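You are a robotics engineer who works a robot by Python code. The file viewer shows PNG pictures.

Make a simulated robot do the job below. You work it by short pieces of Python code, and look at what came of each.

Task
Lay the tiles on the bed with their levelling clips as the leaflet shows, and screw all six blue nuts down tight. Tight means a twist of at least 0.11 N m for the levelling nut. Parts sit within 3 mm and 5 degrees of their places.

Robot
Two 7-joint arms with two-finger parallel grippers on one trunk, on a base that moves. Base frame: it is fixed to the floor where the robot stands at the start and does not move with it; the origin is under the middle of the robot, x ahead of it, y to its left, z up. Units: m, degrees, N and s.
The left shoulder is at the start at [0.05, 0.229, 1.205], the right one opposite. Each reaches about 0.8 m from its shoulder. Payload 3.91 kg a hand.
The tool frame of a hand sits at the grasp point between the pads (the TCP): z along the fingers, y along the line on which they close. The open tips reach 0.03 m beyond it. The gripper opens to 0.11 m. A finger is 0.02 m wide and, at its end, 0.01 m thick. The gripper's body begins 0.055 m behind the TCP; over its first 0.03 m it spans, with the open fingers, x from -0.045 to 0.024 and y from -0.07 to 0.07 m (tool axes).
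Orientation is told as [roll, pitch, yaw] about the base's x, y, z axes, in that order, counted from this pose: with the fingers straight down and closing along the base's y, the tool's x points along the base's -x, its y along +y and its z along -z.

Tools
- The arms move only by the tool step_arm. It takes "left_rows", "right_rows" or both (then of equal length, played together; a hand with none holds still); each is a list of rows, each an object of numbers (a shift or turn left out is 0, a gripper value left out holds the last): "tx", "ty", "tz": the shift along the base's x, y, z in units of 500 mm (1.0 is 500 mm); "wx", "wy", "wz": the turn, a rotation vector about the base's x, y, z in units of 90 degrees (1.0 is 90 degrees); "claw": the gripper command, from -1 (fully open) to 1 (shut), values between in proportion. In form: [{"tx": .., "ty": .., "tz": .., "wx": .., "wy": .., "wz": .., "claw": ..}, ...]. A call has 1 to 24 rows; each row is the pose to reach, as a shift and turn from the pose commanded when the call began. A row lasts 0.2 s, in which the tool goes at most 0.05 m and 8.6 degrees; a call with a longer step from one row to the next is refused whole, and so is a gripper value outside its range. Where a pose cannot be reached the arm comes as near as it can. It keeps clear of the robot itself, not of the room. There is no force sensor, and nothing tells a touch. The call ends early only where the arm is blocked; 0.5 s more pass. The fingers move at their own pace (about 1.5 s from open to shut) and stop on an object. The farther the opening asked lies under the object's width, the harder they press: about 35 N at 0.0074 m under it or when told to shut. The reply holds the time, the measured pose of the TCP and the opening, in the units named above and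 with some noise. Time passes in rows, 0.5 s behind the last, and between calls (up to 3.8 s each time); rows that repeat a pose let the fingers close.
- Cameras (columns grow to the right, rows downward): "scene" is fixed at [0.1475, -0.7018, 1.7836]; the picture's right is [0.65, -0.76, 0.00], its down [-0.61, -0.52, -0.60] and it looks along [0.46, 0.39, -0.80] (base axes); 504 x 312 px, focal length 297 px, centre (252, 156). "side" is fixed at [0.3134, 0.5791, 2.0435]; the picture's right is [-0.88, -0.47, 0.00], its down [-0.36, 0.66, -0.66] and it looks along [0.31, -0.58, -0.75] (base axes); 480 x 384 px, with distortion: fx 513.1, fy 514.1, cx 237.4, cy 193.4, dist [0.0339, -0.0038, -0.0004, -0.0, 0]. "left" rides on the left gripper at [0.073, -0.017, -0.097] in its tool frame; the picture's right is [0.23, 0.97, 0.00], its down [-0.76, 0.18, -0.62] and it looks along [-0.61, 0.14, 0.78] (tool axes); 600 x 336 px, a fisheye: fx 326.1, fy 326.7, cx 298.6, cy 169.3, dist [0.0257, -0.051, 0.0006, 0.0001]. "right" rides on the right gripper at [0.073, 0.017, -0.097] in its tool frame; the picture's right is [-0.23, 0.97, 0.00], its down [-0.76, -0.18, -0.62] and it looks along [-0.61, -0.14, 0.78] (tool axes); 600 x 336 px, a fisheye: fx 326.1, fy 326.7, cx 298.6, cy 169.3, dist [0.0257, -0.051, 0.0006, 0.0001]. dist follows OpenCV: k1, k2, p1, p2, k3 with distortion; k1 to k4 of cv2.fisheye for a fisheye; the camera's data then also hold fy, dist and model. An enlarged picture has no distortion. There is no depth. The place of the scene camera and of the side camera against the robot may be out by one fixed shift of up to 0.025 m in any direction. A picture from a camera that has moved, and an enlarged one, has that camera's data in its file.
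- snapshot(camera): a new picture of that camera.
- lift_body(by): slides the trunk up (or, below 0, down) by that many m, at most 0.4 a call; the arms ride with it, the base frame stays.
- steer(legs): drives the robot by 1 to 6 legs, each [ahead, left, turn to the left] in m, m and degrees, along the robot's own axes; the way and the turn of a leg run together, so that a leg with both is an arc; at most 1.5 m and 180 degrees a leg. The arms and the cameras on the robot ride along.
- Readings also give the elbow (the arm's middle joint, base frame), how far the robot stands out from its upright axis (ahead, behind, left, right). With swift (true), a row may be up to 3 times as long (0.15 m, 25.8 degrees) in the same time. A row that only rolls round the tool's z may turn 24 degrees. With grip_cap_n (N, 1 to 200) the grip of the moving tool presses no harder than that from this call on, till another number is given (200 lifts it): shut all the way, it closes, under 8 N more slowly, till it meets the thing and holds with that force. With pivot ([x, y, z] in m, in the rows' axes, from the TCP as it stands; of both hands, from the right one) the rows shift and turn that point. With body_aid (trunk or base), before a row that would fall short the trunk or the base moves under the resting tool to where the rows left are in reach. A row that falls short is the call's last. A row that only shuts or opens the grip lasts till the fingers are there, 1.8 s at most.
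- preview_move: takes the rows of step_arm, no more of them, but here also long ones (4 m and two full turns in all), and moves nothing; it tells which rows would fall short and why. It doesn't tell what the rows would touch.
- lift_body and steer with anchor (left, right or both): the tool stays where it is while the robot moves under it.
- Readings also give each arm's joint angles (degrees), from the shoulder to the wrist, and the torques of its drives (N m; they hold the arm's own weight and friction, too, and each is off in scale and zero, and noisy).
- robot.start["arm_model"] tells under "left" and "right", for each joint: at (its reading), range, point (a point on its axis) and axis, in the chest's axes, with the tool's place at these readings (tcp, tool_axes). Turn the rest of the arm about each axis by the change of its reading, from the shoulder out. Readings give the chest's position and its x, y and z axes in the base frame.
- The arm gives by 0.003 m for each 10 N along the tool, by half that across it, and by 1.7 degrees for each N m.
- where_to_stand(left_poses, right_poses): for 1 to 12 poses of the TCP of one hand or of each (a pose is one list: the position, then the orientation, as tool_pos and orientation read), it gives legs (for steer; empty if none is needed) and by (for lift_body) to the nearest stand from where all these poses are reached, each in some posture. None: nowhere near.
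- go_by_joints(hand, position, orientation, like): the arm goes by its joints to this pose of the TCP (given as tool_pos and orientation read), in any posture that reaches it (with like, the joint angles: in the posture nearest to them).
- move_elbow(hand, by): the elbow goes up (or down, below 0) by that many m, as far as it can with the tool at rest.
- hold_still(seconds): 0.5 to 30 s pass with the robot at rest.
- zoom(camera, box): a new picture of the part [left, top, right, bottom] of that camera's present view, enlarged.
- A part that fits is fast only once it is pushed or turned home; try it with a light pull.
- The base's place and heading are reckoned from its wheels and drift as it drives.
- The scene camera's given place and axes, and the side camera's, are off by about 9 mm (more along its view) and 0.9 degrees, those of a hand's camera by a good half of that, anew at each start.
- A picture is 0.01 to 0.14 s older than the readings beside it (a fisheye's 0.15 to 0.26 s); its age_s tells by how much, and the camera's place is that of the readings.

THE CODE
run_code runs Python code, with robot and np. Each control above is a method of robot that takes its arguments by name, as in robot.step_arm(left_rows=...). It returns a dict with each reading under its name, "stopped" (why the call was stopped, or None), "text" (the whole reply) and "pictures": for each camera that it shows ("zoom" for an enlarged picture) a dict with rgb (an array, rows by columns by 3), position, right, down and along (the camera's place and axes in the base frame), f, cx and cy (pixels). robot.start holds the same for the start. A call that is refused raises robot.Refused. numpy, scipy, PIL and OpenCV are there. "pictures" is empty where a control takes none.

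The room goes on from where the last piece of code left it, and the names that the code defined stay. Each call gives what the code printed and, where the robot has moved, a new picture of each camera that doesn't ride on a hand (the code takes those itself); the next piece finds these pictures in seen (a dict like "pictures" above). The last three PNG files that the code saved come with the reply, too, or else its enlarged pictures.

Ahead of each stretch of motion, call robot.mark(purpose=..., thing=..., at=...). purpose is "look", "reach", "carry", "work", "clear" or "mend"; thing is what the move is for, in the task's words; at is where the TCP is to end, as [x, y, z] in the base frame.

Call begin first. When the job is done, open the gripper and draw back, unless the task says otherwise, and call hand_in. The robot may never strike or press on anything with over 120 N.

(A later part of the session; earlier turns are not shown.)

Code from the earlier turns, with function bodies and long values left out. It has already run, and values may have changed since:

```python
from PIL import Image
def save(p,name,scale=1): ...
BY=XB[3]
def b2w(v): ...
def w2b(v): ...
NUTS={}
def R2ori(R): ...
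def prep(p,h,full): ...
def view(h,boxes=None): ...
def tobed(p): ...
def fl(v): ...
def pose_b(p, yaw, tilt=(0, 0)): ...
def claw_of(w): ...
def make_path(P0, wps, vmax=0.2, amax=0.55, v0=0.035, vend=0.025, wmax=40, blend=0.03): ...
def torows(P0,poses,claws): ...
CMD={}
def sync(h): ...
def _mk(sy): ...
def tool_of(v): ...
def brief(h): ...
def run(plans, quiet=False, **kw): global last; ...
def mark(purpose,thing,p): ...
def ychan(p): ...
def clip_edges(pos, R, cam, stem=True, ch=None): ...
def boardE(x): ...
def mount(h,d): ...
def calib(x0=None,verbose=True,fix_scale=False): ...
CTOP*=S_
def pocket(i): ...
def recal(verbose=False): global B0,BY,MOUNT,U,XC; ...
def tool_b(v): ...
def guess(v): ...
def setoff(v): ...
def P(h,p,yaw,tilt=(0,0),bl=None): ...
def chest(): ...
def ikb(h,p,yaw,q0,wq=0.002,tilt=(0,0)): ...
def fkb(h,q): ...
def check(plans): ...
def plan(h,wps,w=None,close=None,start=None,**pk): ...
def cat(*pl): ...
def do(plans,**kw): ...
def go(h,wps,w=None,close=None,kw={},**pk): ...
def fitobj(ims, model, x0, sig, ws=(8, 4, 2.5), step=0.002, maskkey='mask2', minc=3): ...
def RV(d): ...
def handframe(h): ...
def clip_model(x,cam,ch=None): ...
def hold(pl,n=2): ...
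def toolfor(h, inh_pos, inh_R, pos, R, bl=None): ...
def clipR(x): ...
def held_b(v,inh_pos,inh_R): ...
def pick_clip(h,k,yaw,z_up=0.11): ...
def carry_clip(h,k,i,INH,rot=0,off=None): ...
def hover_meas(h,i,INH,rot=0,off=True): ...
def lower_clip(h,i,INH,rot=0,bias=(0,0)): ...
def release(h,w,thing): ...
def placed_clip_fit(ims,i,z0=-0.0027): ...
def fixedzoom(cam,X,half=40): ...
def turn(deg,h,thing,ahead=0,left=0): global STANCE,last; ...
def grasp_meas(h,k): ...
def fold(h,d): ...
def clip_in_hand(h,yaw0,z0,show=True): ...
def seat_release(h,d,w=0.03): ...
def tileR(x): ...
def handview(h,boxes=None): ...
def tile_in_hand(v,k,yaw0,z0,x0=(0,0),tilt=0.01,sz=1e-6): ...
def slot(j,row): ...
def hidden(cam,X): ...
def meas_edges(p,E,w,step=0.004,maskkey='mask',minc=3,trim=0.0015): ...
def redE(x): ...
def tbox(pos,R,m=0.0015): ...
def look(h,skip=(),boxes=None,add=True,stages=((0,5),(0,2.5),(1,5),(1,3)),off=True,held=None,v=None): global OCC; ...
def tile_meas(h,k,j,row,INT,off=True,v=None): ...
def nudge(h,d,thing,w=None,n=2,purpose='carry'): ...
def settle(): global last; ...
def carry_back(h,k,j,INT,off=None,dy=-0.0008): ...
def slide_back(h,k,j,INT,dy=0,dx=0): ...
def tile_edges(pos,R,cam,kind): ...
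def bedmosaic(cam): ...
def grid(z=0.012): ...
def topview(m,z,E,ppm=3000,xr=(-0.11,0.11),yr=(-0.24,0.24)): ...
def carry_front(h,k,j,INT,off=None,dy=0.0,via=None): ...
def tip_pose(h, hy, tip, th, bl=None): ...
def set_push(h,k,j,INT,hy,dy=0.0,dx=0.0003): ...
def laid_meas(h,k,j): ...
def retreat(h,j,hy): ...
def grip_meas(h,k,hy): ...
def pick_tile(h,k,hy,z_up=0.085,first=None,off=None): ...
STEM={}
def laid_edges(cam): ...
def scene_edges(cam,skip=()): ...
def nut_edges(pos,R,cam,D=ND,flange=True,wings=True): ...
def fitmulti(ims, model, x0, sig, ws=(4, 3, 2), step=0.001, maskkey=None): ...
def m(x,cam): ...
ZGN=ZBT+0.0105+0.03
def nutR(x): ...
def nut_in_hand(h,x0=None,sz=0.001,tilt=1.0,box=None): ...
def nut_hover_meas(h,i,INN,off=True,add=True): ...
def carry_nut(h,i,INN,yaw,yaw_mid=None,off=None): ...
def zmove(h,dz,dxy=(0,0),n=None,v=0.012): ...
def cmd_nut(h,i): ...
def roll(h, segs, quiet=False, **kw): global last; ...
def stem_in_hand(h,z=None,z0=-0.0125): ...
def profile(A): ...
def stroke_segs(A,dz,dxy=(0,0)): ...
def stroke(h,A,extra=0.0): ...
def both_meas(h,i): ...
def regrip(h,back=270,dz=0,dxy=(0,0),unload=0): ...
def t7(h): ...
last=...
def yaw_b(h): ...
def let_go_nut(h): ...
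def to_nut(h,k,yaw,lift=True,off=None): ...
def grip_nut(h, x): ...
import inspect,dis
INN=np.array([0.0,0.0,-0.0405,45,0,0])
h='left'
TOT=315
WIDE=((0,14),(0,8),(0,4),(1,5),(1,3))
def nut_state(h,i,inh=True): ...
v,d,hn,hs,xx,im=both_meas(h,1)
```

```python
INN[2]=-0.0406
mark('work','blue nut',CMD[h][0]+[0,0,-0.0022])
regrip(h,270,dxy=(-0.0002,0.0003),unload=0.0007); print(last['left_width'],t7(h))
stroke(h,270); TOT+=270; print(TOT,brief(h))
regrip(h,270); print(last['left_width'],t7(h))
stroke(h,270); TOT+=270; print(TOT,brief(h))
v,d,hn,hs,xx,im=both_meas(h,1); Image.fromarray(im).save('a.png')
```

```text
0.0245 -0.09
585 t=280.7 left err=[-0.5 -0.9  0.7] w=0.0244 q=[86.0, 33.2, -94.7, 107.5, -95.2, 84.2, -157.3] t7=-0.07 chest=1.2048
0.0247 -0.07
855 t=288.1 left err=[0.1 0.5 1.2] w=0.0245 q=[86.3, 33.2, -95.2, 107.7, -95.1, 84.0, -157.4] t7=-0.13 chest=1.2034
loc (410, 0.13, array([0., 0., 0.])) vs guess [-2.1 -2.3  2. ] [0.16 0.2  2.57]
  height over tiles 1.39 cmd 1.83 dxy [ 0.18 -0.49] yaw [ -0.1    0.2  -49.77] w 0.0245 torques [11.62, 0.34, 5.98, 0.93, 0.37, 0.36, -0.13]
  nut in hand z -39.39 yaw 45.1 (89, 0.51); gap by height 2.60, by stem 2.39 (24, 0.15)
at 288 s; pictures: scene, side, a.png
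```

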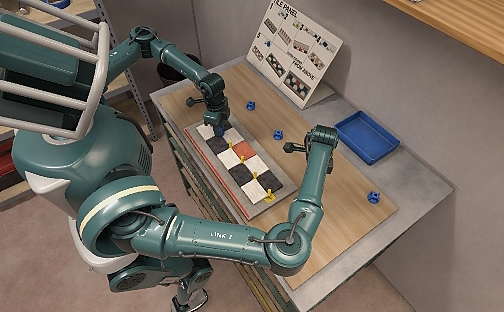

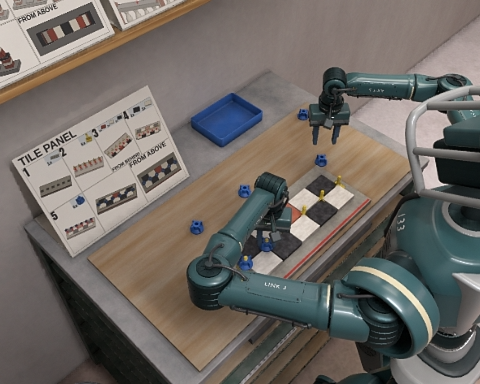

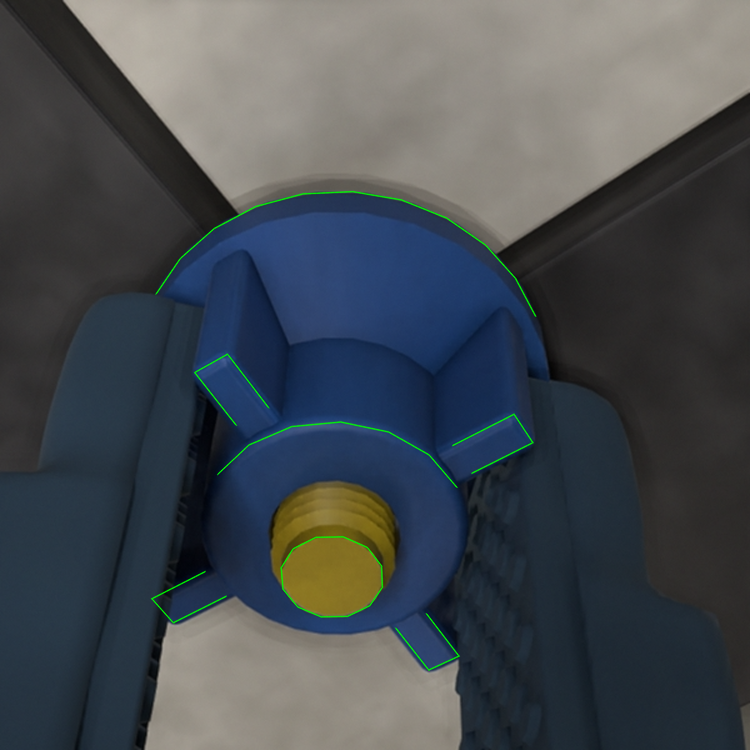

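```python
mark('work','blue nut',CMD[h][0]+[0,0,-0.0018])
regrip(h,270,dz=0.0003); print(last['left_width'],t7(h))
stroke(h,270); TOT+=270; print(TOT,brief(h))
regrip(h,270); print(last['left_width'],t7(h))
stroke(h,250); TOT+=250; print(TOT,brief(h))
v,d,hn,hs,xx,im=both_meas(h,1); Image.fromarray(im).save('a.png')
```

```text
0.0243 -0.05
1125 t=295.6 left err=[-1.4 -0.9 -0. ] w=0.0245 q=[86.2, 32.8, -95.0, 107.3, -95.1, 84.4, -157.4] t7=-0.08 chest=1.2038
0.0248 -0.07
1375 t=303.0 left err=[0.6 0.3 0.2] w=0.0248 q=[86.0, 33.1, -95.1, 107.6, -95.6, 84.1, -137.2] t7=-0.13 chest=1.2029
loc (374, 0.14, array([0., 0., 0.])) vs guess [-1.  -2.9 -0. ] [-0.01  0.04  2.38]
  height over tiles -0.77 cmd -0.04 dxy [ 0.12 -0.7 ] yaw [  0.16  -0.05 -29.83] w 0.0248 torques [10.45, -0.26, 5.21, 0.19, 0.12, -0.06, -0.13]
  nut in hand z -39.35 yaw 45.3 (97, 0.54); gap by height 0.48, by stem 0.21 (23, 0.12)
at 303 s; pictures: scene, side, a.png
```

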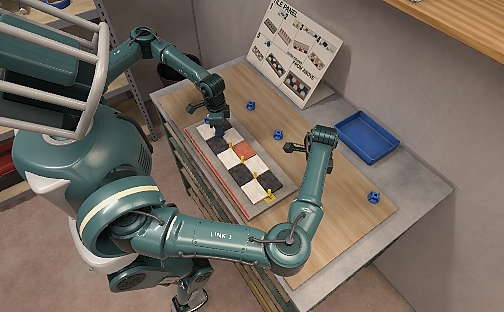

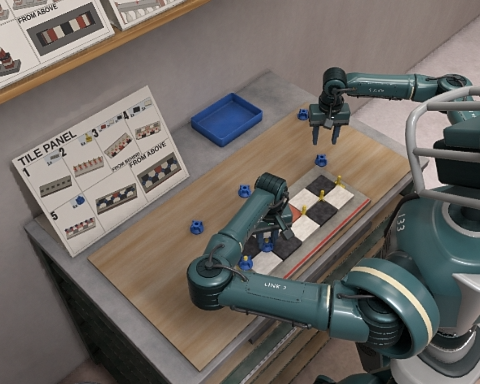

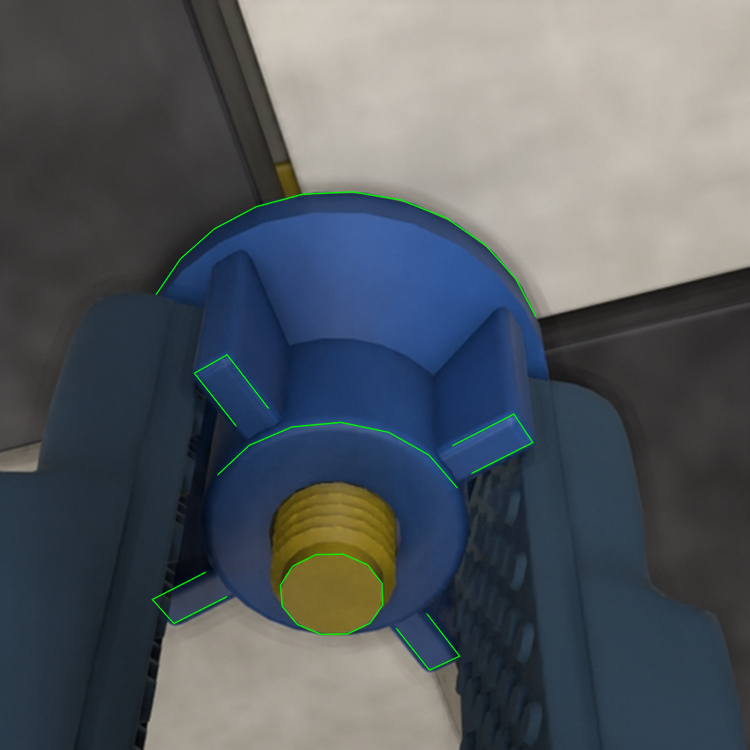

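```python
def tighten(h,A0,base,goal=0.25,step=14,maxn=8):
    global TOT
    sg=-1 if h=='left' else 1; out=[]
    stroke(h,A0); TOT+=A0
    for k in range(maxn+1):
        T=sg*(t7(h)-base); lag=(yaw_b_meas(h)-yaw_b(h)+180)%360-180
        print(TOT,'t7',t7(h),'twist',round(T,2),'yaw lag',round(lag,2),'w',last[h+'_width'],'j7',last[h+'_joint angles'][6])
        if T>=goal or k==maxn: break
        s=step if T<0.1 else max(6,min(step,(goal+0.05-T)/0.01))
        stroke(h,s); TOT+=s
    return T
def yaw_b_meas(h): return last[h+'_orientation'][2]-BY
mark('work','blue nut',CMD[h][0]+[0,0,-0.0004])
regrip(h,180,dxy=(0,0.0002)); print(last['left_width'],t7(h))
T=tighten(h,65,-0.10)
```

```text
0.0248 -0.09
1440 t7 -0.2 twist 0.1 yaw lag -0.22 w 0.0245 j7 -22.6
1454 t7 -0.25 twist 0.15 yaw lag 0.18 w 0.0245 j7 -36.2
1468 t7 -0.49 twist 0.39 yaw lag 0.58 w 0.0244 j7 -49.7
at 309 s; pictures: scene, side
```

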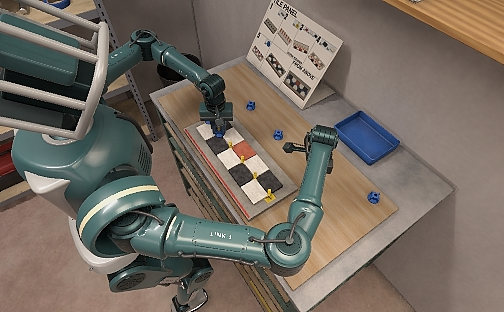

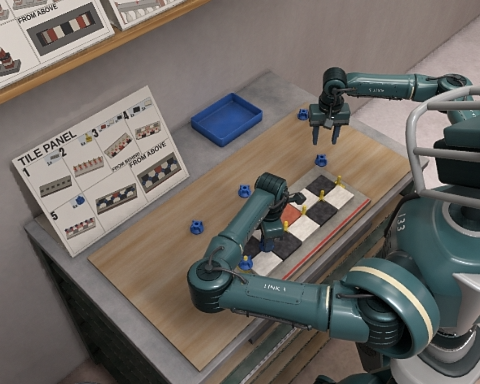

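```python
v,d,hn,hs,xx,im0=both_meas(h,1); print(yaw_b(h))
let_go_nut(h)
x,im,z=to_nut(h,'N2',125.6); Image.fromarray(im).save('a.png'); print(brief(h))
```

```text
loc (257, 0.32, array([0.    , 0.0001, 0.    ])) vs guess [1.8 1.  0.4] [-0.36 -0.03  1.27]
  height over tiles -1.01 cmd -0.43 dxy [ 0.09 -0.41] yaw [-0.12  0.01 56.83] w 0.0244 torques [11.57, -0.53, 4.82, 0.93, -0.1, 0.09, -0.49]
  nut in hand z -37.81 yaw 44.9 (77, 0.39); gap by height 1.78, by stem 1.36 (19, 0.16)
55.00000000000001
t=313.1 left err=[-0.6  1.2  0.1] w=0.0446 q=[82.1, 20.0, -89.2, 52.0, -94.7, 84.1, -22.4] t7=-0.11 chest=1.2048
nut in hand [-0.0012  0.0009 -0.0503 45.3921 -0.0162  0.1889] (122, 0.41)
t=313.7 left err=[-0.3  1.   0.5] w=0.0446 q=[82.2, 20.0, -89.1, 51.9, -94.7, 84.1, -22.5] t7=-0.1 chest=1.2047
at 314 s; pictures: scene, side, a.png
```

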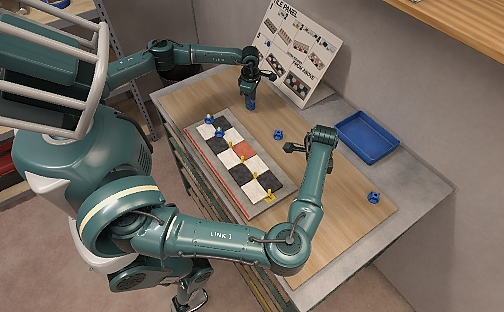

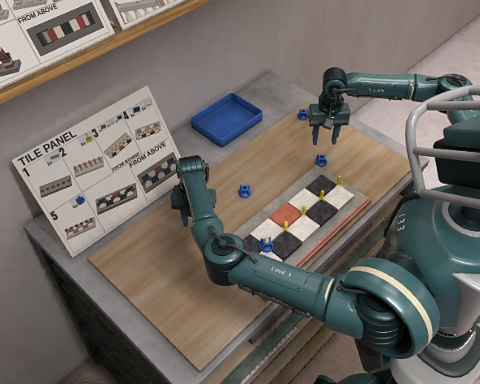

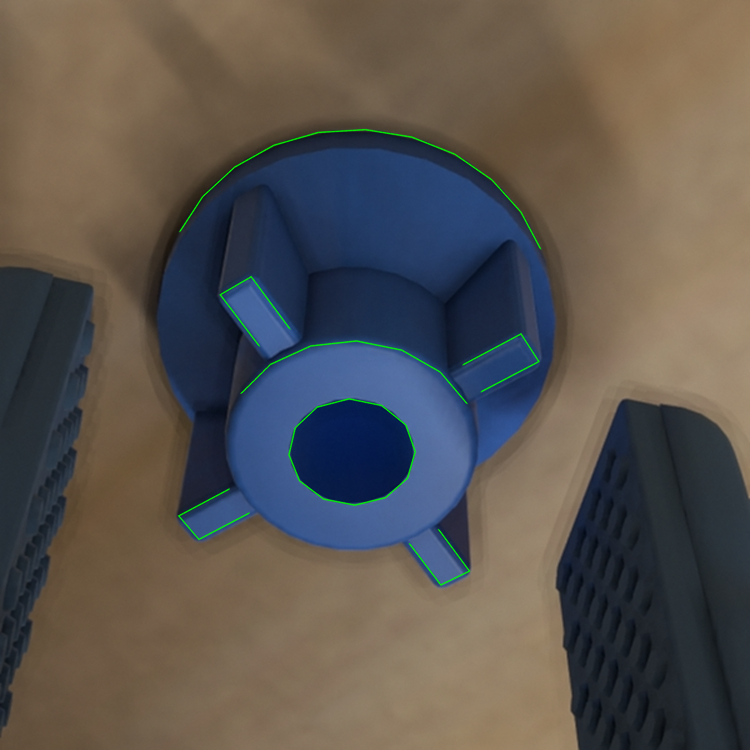

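```python
Image.fromarray(im0).save('a.png')
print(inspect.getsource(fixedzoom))
z1=fixedzoom('scene',np.array([0,0.157,0.02]),0.07); save(z1,'b.png',2)
z2=fixedzoom('side',np.array([0,0.118,0.02]),0.05); save(z2,'c.png',2)
```

```text
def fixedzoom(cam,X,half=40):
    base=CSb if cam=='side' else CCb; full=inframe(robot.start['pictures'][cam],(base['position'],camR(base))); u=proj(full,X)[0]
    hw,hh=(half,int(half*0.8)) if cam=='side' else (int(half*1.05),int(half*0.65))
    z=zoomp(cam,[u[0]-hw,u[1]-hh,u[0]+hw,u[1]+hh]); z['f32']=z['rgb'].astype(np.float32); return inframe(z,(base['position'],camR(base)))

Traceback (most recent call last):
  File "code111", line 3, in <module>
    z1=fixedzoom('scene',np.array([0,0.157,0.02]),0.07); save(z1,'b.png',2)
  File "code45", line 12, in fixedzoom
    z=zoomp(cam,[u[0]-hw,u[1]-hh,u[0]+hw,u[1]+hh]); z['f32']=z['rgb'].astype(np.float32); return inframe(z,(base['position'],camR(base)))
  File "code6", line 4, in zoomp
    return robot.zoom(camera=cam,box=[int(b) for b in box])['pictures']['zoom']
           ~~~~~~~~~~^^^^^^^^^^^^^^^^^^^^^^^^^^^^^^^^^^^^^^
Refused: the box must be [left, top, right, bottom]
at 314 s; pictures: a.png
```

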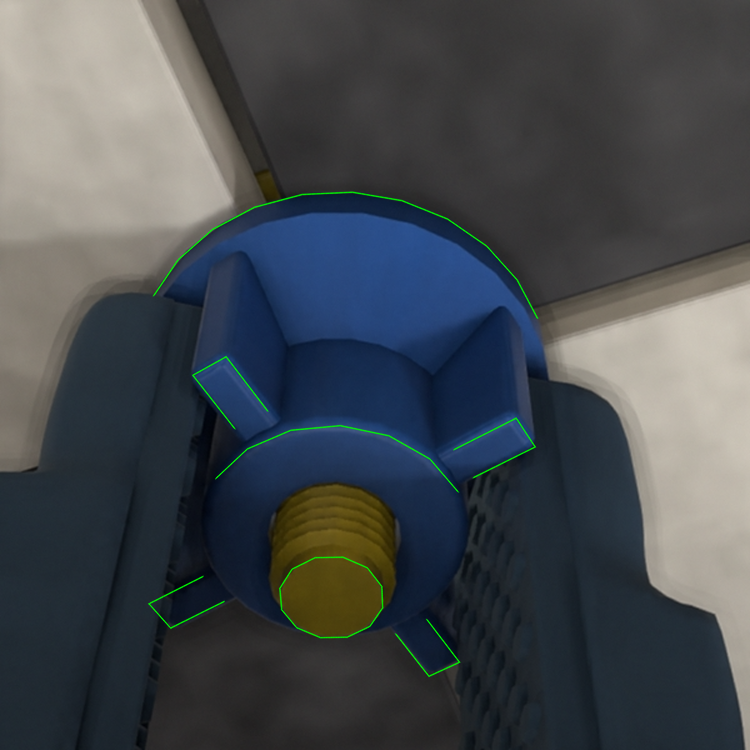

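```python
ms=bedmosaic('side'); mc=bedmosaic('scene')
for i in range(2,6):
    r=placed_clip_fit([ms,mc],i); print(i,(r[0][:3]+[0,0,CTOP]).round(4),STEM[i].round(4),r[1:])
x2,im,z=grip_nut('left',x); Image.fromarray(im).save('a.png')
```

```text
2 [0.0005 0.0388 0.0442] [0.0006 0.0392 0.0442] ((48, 0.12),)
3 [ 0.0005 -0.039   0.0442] [ 0.0005 -0.039   0.0442] ((42, 0.08),)
4 [-0.0003 -0.1171  0.0442] [-0.0003 -0.1171  0.0442] ((42, 0.17),)
5 [-0.0004 -0.1961  0.0443] [-0.0004 -0.196   0.0442] ((46, 0.09),)
t=315.7 left err=[-0.3  2.   0.1] w=0.0242 q=[81.3, 19.5, -89.4, 51.3, -95.1, 83.1, -22.0] t7=-0.01 chest=1.2047
nut in hand [ 0.0001  0.0001 -0.0405 45.1052  0.0879  0.2575] (116, 0.51)
at 316 s; pictures: scene, side, a.png
```

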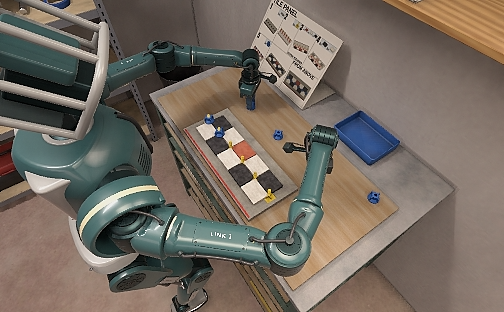

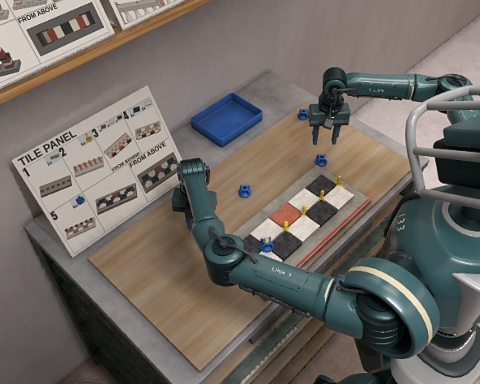

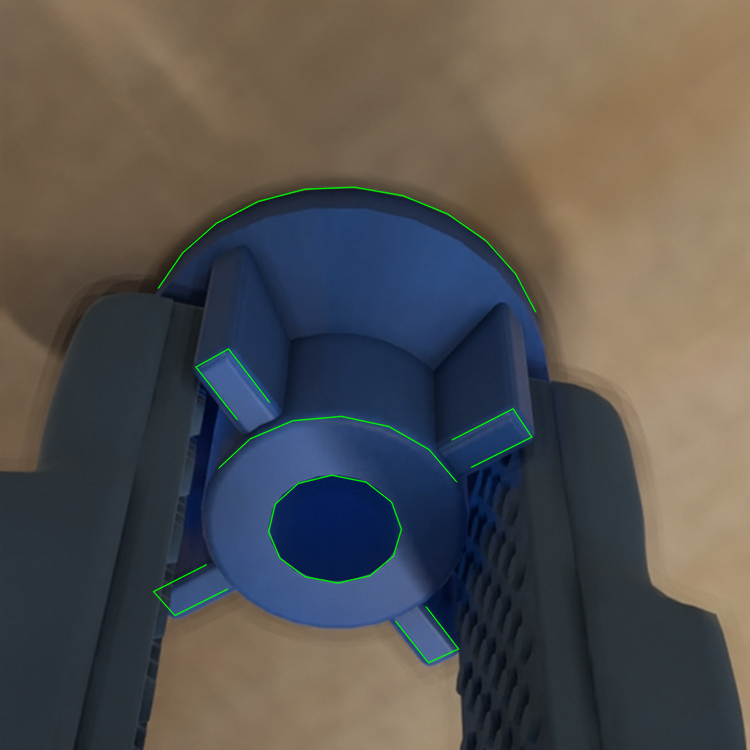

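```python
STEM[2]=placed_clip_fit([ms,mc],2)[0][:3]+[0,0,CTOP]
INN=np.array([0.0,0.0,-0.0405,45,0,0])
v,d=carry_nut('left',2,INN,257,off=(np.array([0.0007,-0.001,-0.001]),np.eye(3)))
print(brief(h)); save(v['full'],'a.png',1.5)
```

```text
t=319.7 left err=[-1.3  0.8 -0.8] w=0.0244 q=[86.0, 19.3, -88.6, 99.8, -93.6, 90.9, 157.4] t7=-0.07 chest=1.2038
loc (273, 0.09, array([0., 0., 0.])) vs guess [0.8 1.2 0.3] [-0.06 -0.01  0.06]
left tool in bed [-0.0007  0.0389  0.0872] [  -0.21    0.19 -103.31] off [ 1.9 -1.3 -0.5] [-0.26 -0.09  0.31]
nut bottom vs stem top mm [-1.33  0.17  2.47] height over tiles 34.66 tilt [  -0.21    0.19 -103.31]
t=320.3 left err=[-1.2  0.9 -0.5] w=0.0244 q=[86.0, 19.3, -88.6, 99.8, -93.6, 90.9, 157.2] t7=-0.16 chest=1.2038
at 320 s; pictures: scene, side, a.png
```

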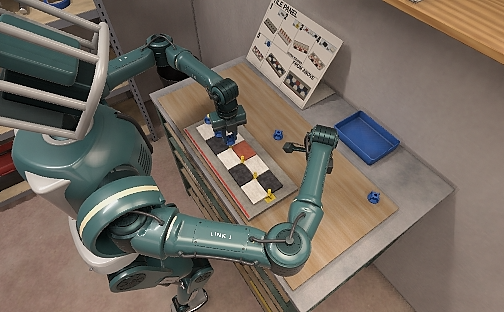

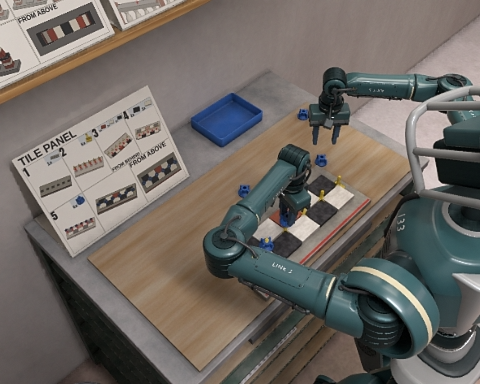

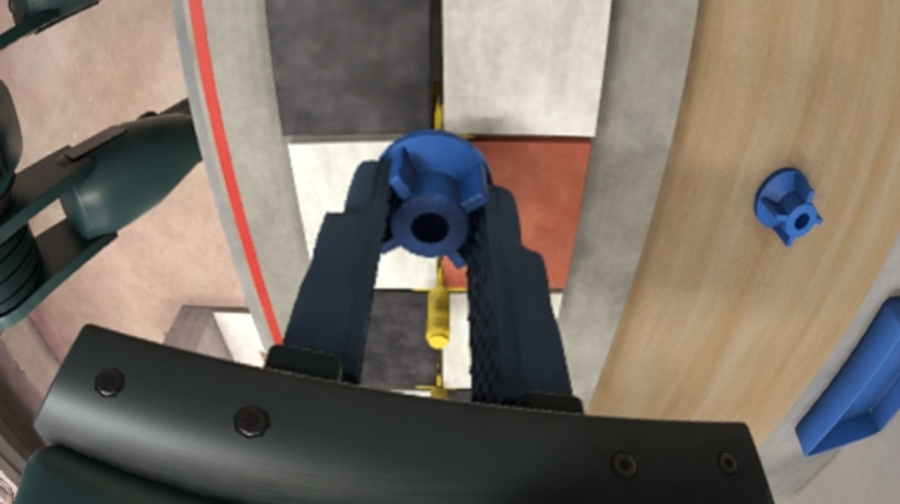

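```python
def thread_on(h,i,d,A=315):
    global TOT
    mark('carry','blue nut',b2w(STEM[i]+[0,0,-0.026-INN[2]]))
    run({h:zmove(h,-d[2]-0.004,-d[:2],n=4)})
    v,d=nut_state(h,i); print(d*1000,cmd_nut(h,i)*1000)
    assert d[2]<-0.0025 and np.abs(d[:2]).max()<0.0009,'not entered?'
    run({h:zmove(h,-0.0280-cmd_nut(h,i),-d[:2],v=0.02)})
    v,d,hn,hs,xx,im=both_meas(h,i); Image.fromarray(im).save('a.png')
    assert d[2]<-0.0245,'not down?'
    mark('work','blue nut',CMD[h][0]+[0,0,-0.0006])
    stroke(h,A,extra=-0.0007); TOT=A
    v,d,hn,hs,xx,im=both_meas(h,i); print(brief(h)); Image.fromarray(im).save('b.png')
    return v,d
v,d=thread_on(h,2,d)
```

```text
t=321.6 left err=[-1.2  0.4  0.4] w=0.0244 q=[85.5, 19.1, -89.1, 99.3, -94.2, 90.4, 156.8] t7=-0.09 chest=1.2038
loc (269, 0.09, array([0., 0., 0.])) vs guess [1.1 0.5 0.5] [-0.04  0.03 -0.09]
  height over tiles 28.91 cmd 28.18 dxy [ 0.87 -0.12] yaw [  -0.23    0.21 -103.34] w 0.0244 torques [11.88, 0.91, 6.35, 0.48, -0.08, -0.08, -0.09]
[ 0.8749 -0.1188 -3.2742] -4.000478641297982
t=323.0 left err=[-0.8  0.4  0.9] w=0.0244 q=[83.3, 19.1, -90.7, 98.9, -96.6, 88.4, 156.7] t7=-0.09 chest=1.2039
loc (265, 0.14, array([0., 0., 0.])) vs guess [-0.5  1.1  0.2] [-0.01  0.13 -0.09]
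  height over tiles 5.97 cmd 4.18 dxy [0.05 0.24] yaw [  -0.24    0.18 -103.42] w 0.0244 torques [11.32, 0.16, 5.59, 0.01, -0.23, -0.27, -0.09]
  nut in hand z -39.75 yaw 45.1 (70, 0.29); gap by height 6.72, by stem 6.38 (24, 0.2)
loc (417, 0.24, array([0., 0., 0.])) vs guess [-2.8 -1.9  0.1] [-0.19  0.04  2.88]
  height over tiles 4.46 cmd 3.57 dxy [-0.2   0.14] yaw [ -0.25  -0.22 -55.17] w 0.0244 torques [11.75, -0.87, 5.52, -0.01, 0.04, -0.41, -0.16]
  nut in hand z -39.90 yaw 45.2 (81, 0.43); gap by height 5.05, by stem 4.80 (24, 0.12)
t=326.4 left err=[-2.8  0.7  1.8] w=0.0244 q=[88.4, 19.0, -96.9, 99.2, -92.7, 82.7, -157.5] t7=-0.16 chest=1.2043
at 326 s; pictures: scene, side, a.png, b.png
```

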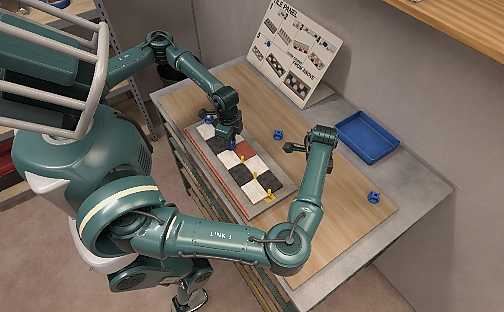

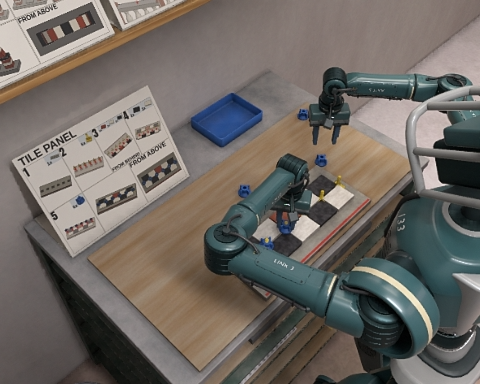

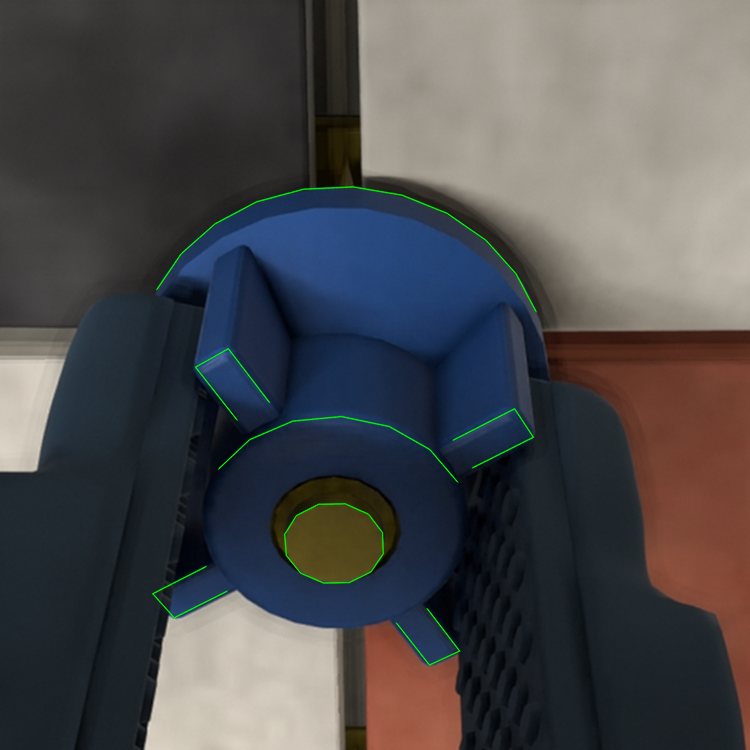

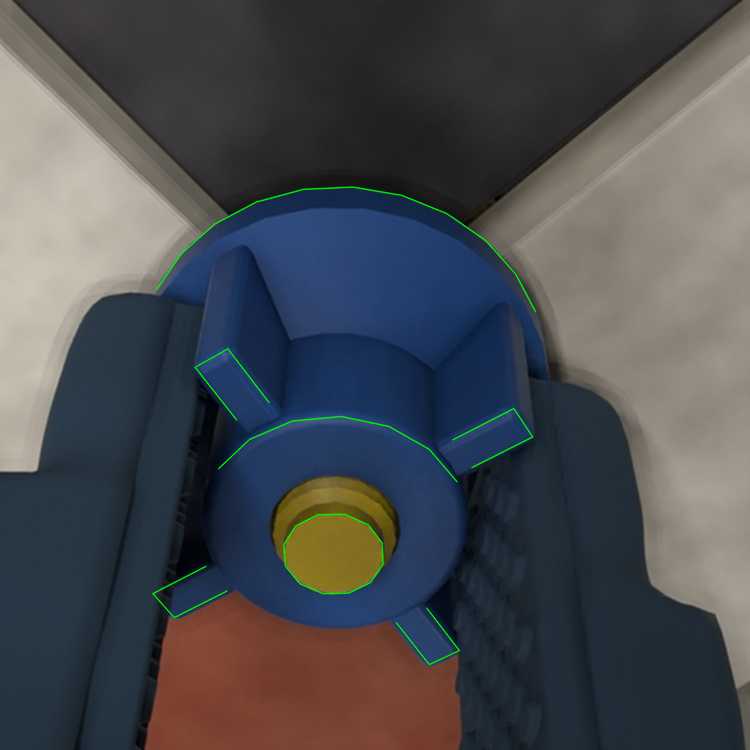

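```python
mark('work','blue nut',CMD[h][0]+[0,0,-0.0014])
regrip(h,270,dxy=(0.0001,0),unload=0.0009); print(last['left_width'],t7(h))
stroke(h,270); TOT+=270; print(TOT,brief(h))
regrip(h,270); print(last['left_width'],t7(h))
stroke(h,270); TOT+=270; print(TOT,brief(h))
v,d,hn,hs,xx,im=both_meas(h,2); Image.fromarray(im).save('a.png')
```

```text
0.025 -0.18
585 t=333.4 left err=[-0.9  0.6 -0. ] w=0.0244 q=[87.9, 18.6, -97.4, 98.7, -93.1, 82.7, -157.7] t7=-0.15 chest=1.2095
0.0245 -0.14
855 t=340.8 left err=[-0.7  0.5 -0.6] w=0.0245 q=[86.9, 18.8, -96.9, 98.8, -94.2, 82.8, -157.5] t7=-0.1 chest=1.2114
loc (405, 0.24, array([0., 0., 0.])) vs guess [-2.2 -2.9  1.3] [0.19 0.32 2.82]
  height over tiles 2.39 cmd 2.22 dxy [-0.09  0.33] yaw [ -0.14   0.48 -55.23] w 0.0245 torques [13.23, 1.18, 6.81, 0.04, -0.32, -0.33, -0.1]
  nut in hand z -40.45 yaw 44.9 (81, 0.42); gap by height 2.44, by stem 2.00 (24, 0.15)
at 341 s; pictures: scene, side, a.png
```

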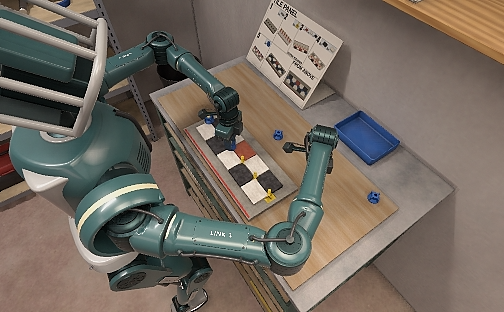

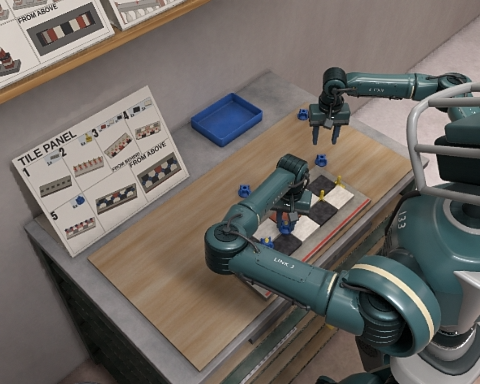

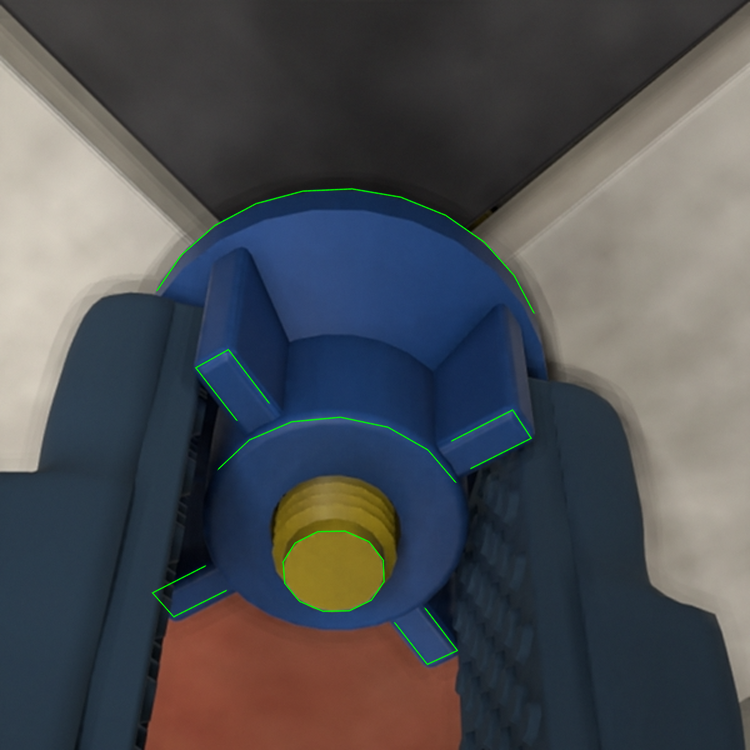

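```python
mark('work','blue nut',CMD[h][0]+[0,0,-0.0024])
regrip(h,270,dz=-0.0002); print(last['left_width'],t7(h))
stroke(h,270); TOT+=270; print(TOT,brief(h))
regrip(h,270); print(last['left_width'],t7(h))
stroke(h,250); TOT+=250; print(TOT,brief(h))
v,d,hn,hs,xx,im=both_meas(h,2); Image.fromarray(im).save('a.png')
```

```text
0.0244 -0.03
1125 t=348.6 left err=[-0.7  1.1 -1.8] w=0.0244 q=[86.5, 18.9, -96.8, 98.7, -94.4, 82.7, -157.6] t7=-0.14 chest=1.212
0.0246 -0.15
1375 t=355.8 left err=[-0.3  1.   1.2] w=0.0243 q=[87.0, 18.6, -97.3, 98.2, -93.6, 82.5, -138.1] t7=-0.1 chest=1.2122
loc (478, 0.21, array([0., 0., 0.])) vs guess [-2.1 -2.8  1.1] [-0.16 -0.28  2.48]
  height over tiles 0.13 cmd -0.15 dxy [-0.28 -0.03] yaw [ -0.13   0.26 -35.6 ] w 0.0243 torques [13.98, 0.88, 6.71, -0.31, -0.71, -0.5, -0.1]
  nut in hand z -40.17 yaw 45.3 (92, 0.42); gap by height 0.45, by stem 0.24 (23, 0.2)
at 356 s; pictures: scene, side, a.png
```

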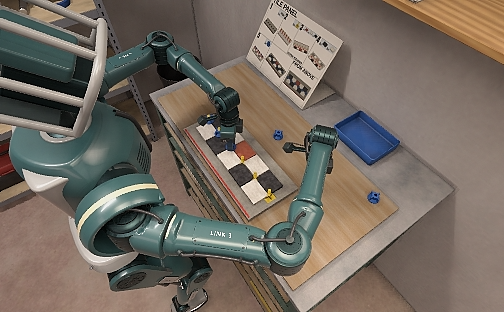

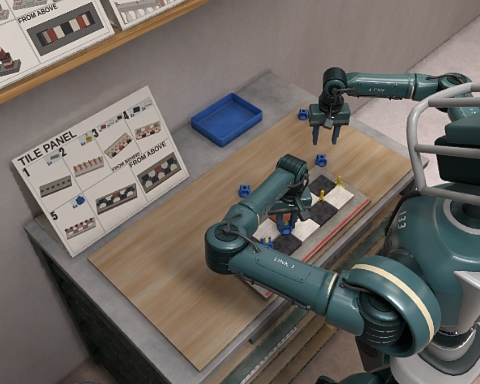

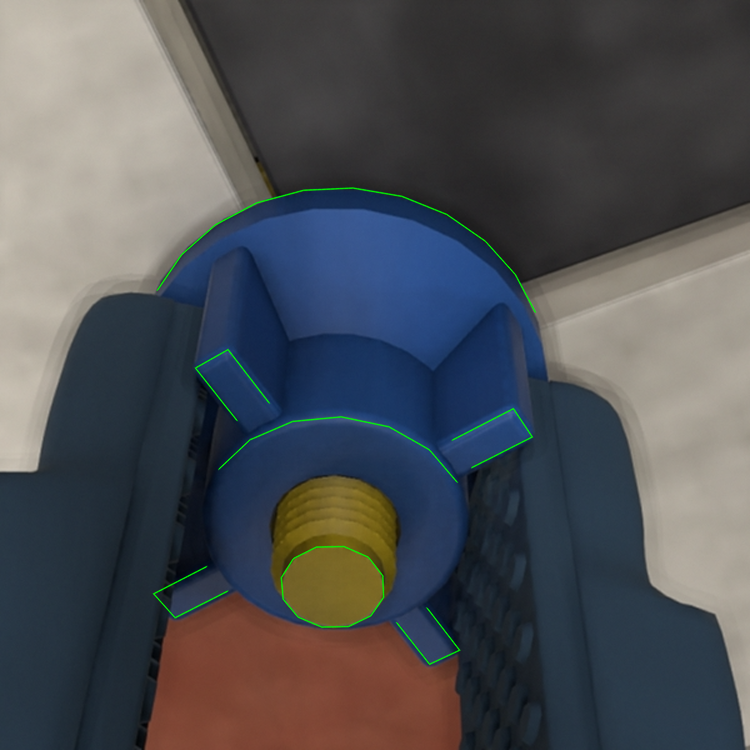

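```python
mark('work','blue nut',CMD[h][0]+[0,0,-0.0004])
regrip(h,180); print(last['left_width'],t7(h))
T=tighten(h,75,-0.12,step=12)
```

```text
0.0244 -0.12
1450 t7 -0.26 twist 0.14 yaw lag 0.38 w 0.0245 j7 -32.5
1462 t7 -0.39 twist 0.27 yaw lag 0.48 w 0.0245 j7 -44.5
at 362 s; pictures: scene, side
```

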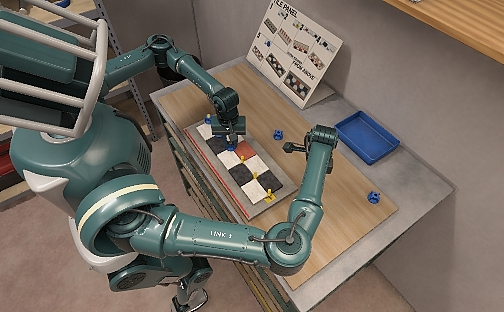

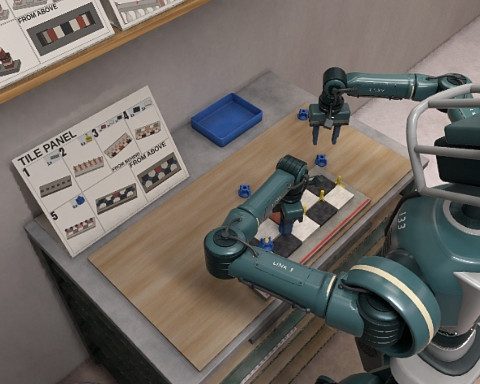

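```python
stroke(h,8); TOT+=8; print(TOT,t7(h),brief(h),yaw_b(h))
def pv(h,wps):
    pl=plan(h,wps); N=len(pl[0]); idx=sorted(set(np.linspace(0,N-1,min(N,24)).round().astype(int)))
    return robot.preview_move(**{h+'_rows':torows(CMD[h],[pl[0][i] for i in idx],[None]*len(idx))})['text']
p0=w2b(CMD['left'][0]); n=NUTS['N3']
print(pv('left',[P('left',[p0[0],p0[1],0.105],yaw_b('left')),P('left',[n[0],n[1],0.085],133),P('left',[n[0],n[1],ZGN],133)]))
print(pv('right',[P('right',[n[0],n[1],0.085],-47),P('right',[n[0],n[1],ZGN],-47)]))
n=NUTS['N5']; print(pv('right',[P('right',[n[0],n[1],0.085],-53),P('right',[n[0],n[1],ZGN],-53)]))
print(brief('right'))
```

```text
1470 -0.33 t=362.3 left err=[-0.7  1.3  1.1] w=0.024 q=[85.1, 19.2, -94.8, 98.9, -95.4, 84.1, -52.3] t7=-0.33 chest=1.2094 46.99999999999998
left hand would fall short: row 14, 15 (row 14: the arm is stretched; short by 0.009 m and 0.0 degrees; the last pose is in reach with the trunk moved by -0.05 m; with body_aid the robot looks for a place from which the rows are in reach)
every row is in reach
right hand would fall short: row 5, 6, 7, 8, 9 (row 5: the arm is stretched; short by 0.017 m and 1.0 degrees; no clear posture reaches the last pose from here; it does with the base 0.2 m ahead and 0.0 to the left; with body_aid the robot looks for a place from which the rows are in reach)
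t=362.3 right err=[1.3 0.2 0.6] w=0.0463 q=[87.0, 46.9, -88.2, 84.6, -92.3, 89.6, -99.2] t7=-0.01 chest=1.2094
at 362 s; pictures: scene, side
```

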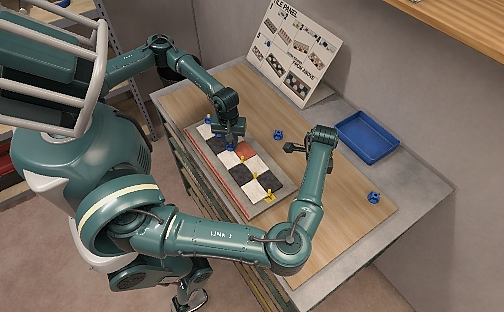

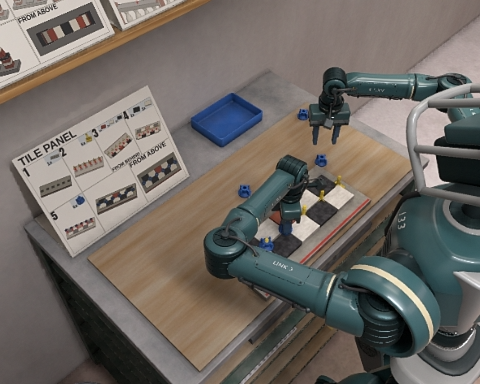

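```python
r=robot.snapshot(camera='left'); print(r.keys()); print(r['text'][:600])
v,d,hn,hs,xx,im=both_meas(h,2); Image.fromarray(im).save('a.png')
```

```text
dict_keys(['stopped', 'text', 'taken', 'pictures'])
taken
loc (318, 0.18, array([0.0001, 0.    , 0.    ])) vs guess [ 3.3 -2.6  0.2] [-0.06  0.01  3.01]
  height over tiles -0.32 cmd -0.54 dxy [-0.19 -0.84] yaw [-0.13  0.31 50.51] w 0.024 torques [13.51, -0.71, 5.6, 0.17, -0.27, 0.16, -0.33]
  nut in hand z -39.65 yaw 45.7 (79, 0.48); gap by height 0.53, by stem 0.04 (15, 0.22)
at 362 s; pictures: a.png
```

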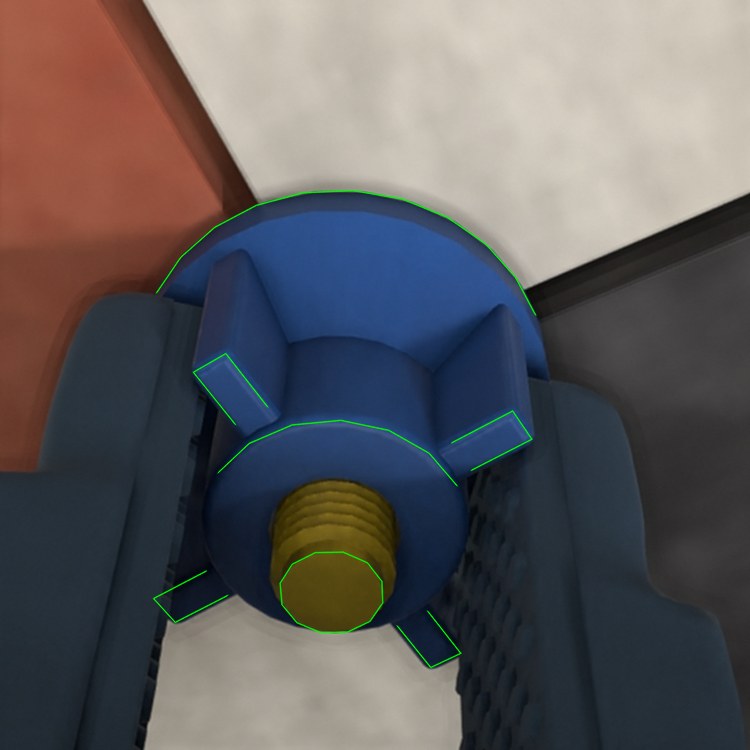

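```python
for k in range(2):
    last=robot.hold_still(seconds=0.5); print(t7(h),(yaw_b_meas(h)-yaw_b(h)+180)%360-180,last['left_joint angles'][6],last['left_width'])
```

```text
-0.38 0.47737490359281765 -52.3 0.024
-0.29 0.47737490359281765 -52.4 0.024
at 363 s; pictures: scene, side
```

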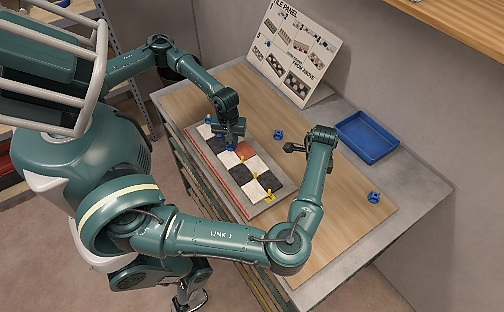

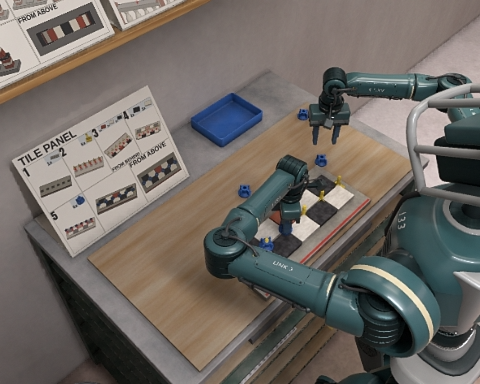

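```python
stroke(h,10); TOT+=10; print(TOT,t7(h),(yaw_b_meas(h)-yaw_b(h)+180)%360-180,brief(h))
```

```text
1480 -0.7 1.0773749035928404 t=363.8 left err=[-0.7  1.2  1.1] w=0.024 q=[85.3, 19.0, -95.0, 98.6, -95.2, 84.1, -61.8] t7=-0.7 chest=1.2094
at 364 s; pictures: scene, side
```

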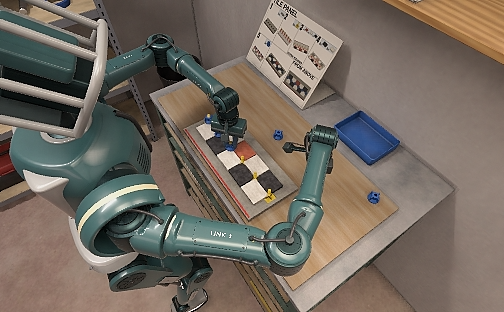

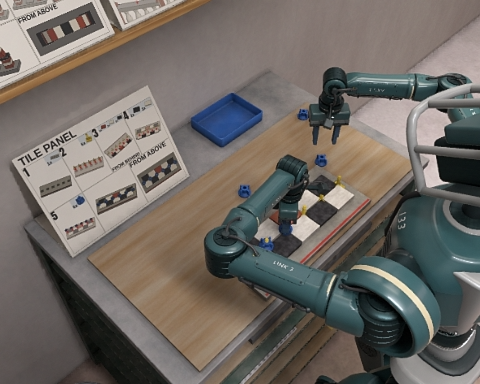

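```python
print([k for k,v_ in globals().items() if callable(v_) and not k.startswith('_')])
am=robot.start['arm_model']; print(am['right'])
def floorpt(cam,u,z=0.0):
    p=robot.start['pictures'][cam]; d=np.array(p['along'])+np.array(p['right'])*(u[0]-p['cx'])/p['f']+np.array(p['down'])*(u[1]-p['cy'])/p['f']
    o=np.array(p['position']); return w2b(o+d*(z-o[2])/d[2])
print('rack foot',floorpt('scene',(155,138)),'bin',floorpt('scene',(180,67),0.35))
print(last['stands out'],w2b(np.array(last['chest position'])),w2b(np.array(last['left_elbow'])),w2b(np.array(last['right_elbow'])))
```

```text
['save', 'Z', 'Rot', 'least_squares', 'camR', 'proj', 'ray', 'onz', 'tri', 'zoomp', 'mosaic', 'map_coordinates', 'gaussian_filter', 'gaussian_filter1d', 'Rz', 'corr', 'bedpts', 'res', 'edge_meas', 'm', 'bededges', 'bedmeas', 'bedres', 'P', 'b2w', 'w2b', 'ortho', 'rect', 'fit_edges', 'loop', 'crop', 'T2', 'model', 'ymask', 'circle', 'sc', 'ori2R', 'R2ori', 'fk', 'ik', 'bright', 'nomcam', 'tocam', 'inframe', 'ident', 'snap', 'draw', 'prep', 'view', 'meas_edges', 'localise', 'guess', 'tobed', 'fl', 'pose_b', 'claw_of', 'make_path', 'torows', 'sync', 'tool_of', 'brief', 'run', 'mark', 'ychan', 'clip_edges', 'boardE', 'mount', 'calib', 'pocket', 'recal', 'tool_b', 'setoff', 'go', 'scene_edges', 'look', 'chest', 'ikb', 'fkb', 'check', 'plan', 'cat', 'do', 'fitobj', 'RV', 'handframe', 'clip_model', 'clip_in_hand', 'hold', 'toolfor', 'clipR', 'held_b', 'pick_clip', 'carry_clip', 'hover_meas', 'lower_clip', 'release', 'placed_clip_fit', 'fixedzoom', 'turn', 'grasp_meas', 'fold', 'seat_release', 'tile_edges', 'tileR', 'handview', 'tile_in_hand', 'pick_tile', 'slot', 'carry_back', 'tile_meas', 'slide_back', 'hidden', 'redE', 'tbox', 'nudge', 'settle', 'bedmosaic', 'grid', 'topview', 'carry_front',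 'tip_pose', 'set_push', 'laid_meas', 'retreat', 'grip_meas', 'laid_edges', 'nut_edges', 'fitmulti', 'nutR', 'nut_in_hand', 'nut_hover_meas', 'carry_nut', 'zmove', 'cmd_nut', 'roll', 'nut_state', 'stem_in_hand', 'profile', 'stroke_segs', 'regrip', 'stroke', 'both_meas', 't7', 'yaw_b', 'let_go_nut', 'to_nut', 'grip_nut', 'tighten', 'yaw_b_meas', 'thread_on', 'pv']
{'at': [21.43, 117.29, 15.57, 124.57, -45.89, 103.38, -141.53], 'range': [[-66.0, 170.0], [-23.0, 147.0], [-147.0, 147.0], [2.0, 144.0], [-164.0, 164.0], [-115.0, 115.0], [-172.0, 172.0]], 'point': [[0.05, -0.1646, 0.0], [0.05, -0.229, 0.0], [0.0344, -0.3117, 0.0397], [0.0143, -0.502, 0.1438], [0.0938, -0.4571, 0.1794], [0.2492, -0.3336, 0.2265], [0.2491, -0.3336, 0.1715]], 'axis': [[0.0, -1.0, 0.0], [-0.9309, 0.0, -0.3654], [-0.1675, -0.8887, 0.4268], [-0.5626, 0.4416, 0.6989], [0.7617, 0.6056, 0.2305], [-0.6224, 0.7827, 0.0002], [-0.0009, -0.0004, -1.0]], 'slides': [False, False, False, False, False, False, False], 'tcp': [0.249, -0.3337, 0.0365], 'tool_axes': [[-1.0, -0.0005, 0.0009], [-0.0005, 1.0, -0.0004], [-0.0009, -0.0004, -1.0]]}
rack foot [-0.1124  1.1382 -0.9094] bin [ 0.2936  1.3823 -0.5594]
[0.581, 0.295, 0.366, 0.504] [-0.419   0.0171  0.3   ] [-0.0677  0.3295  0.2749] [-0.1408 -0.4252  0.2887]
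at 364 s; pictures: none, as the robot has not moved
```

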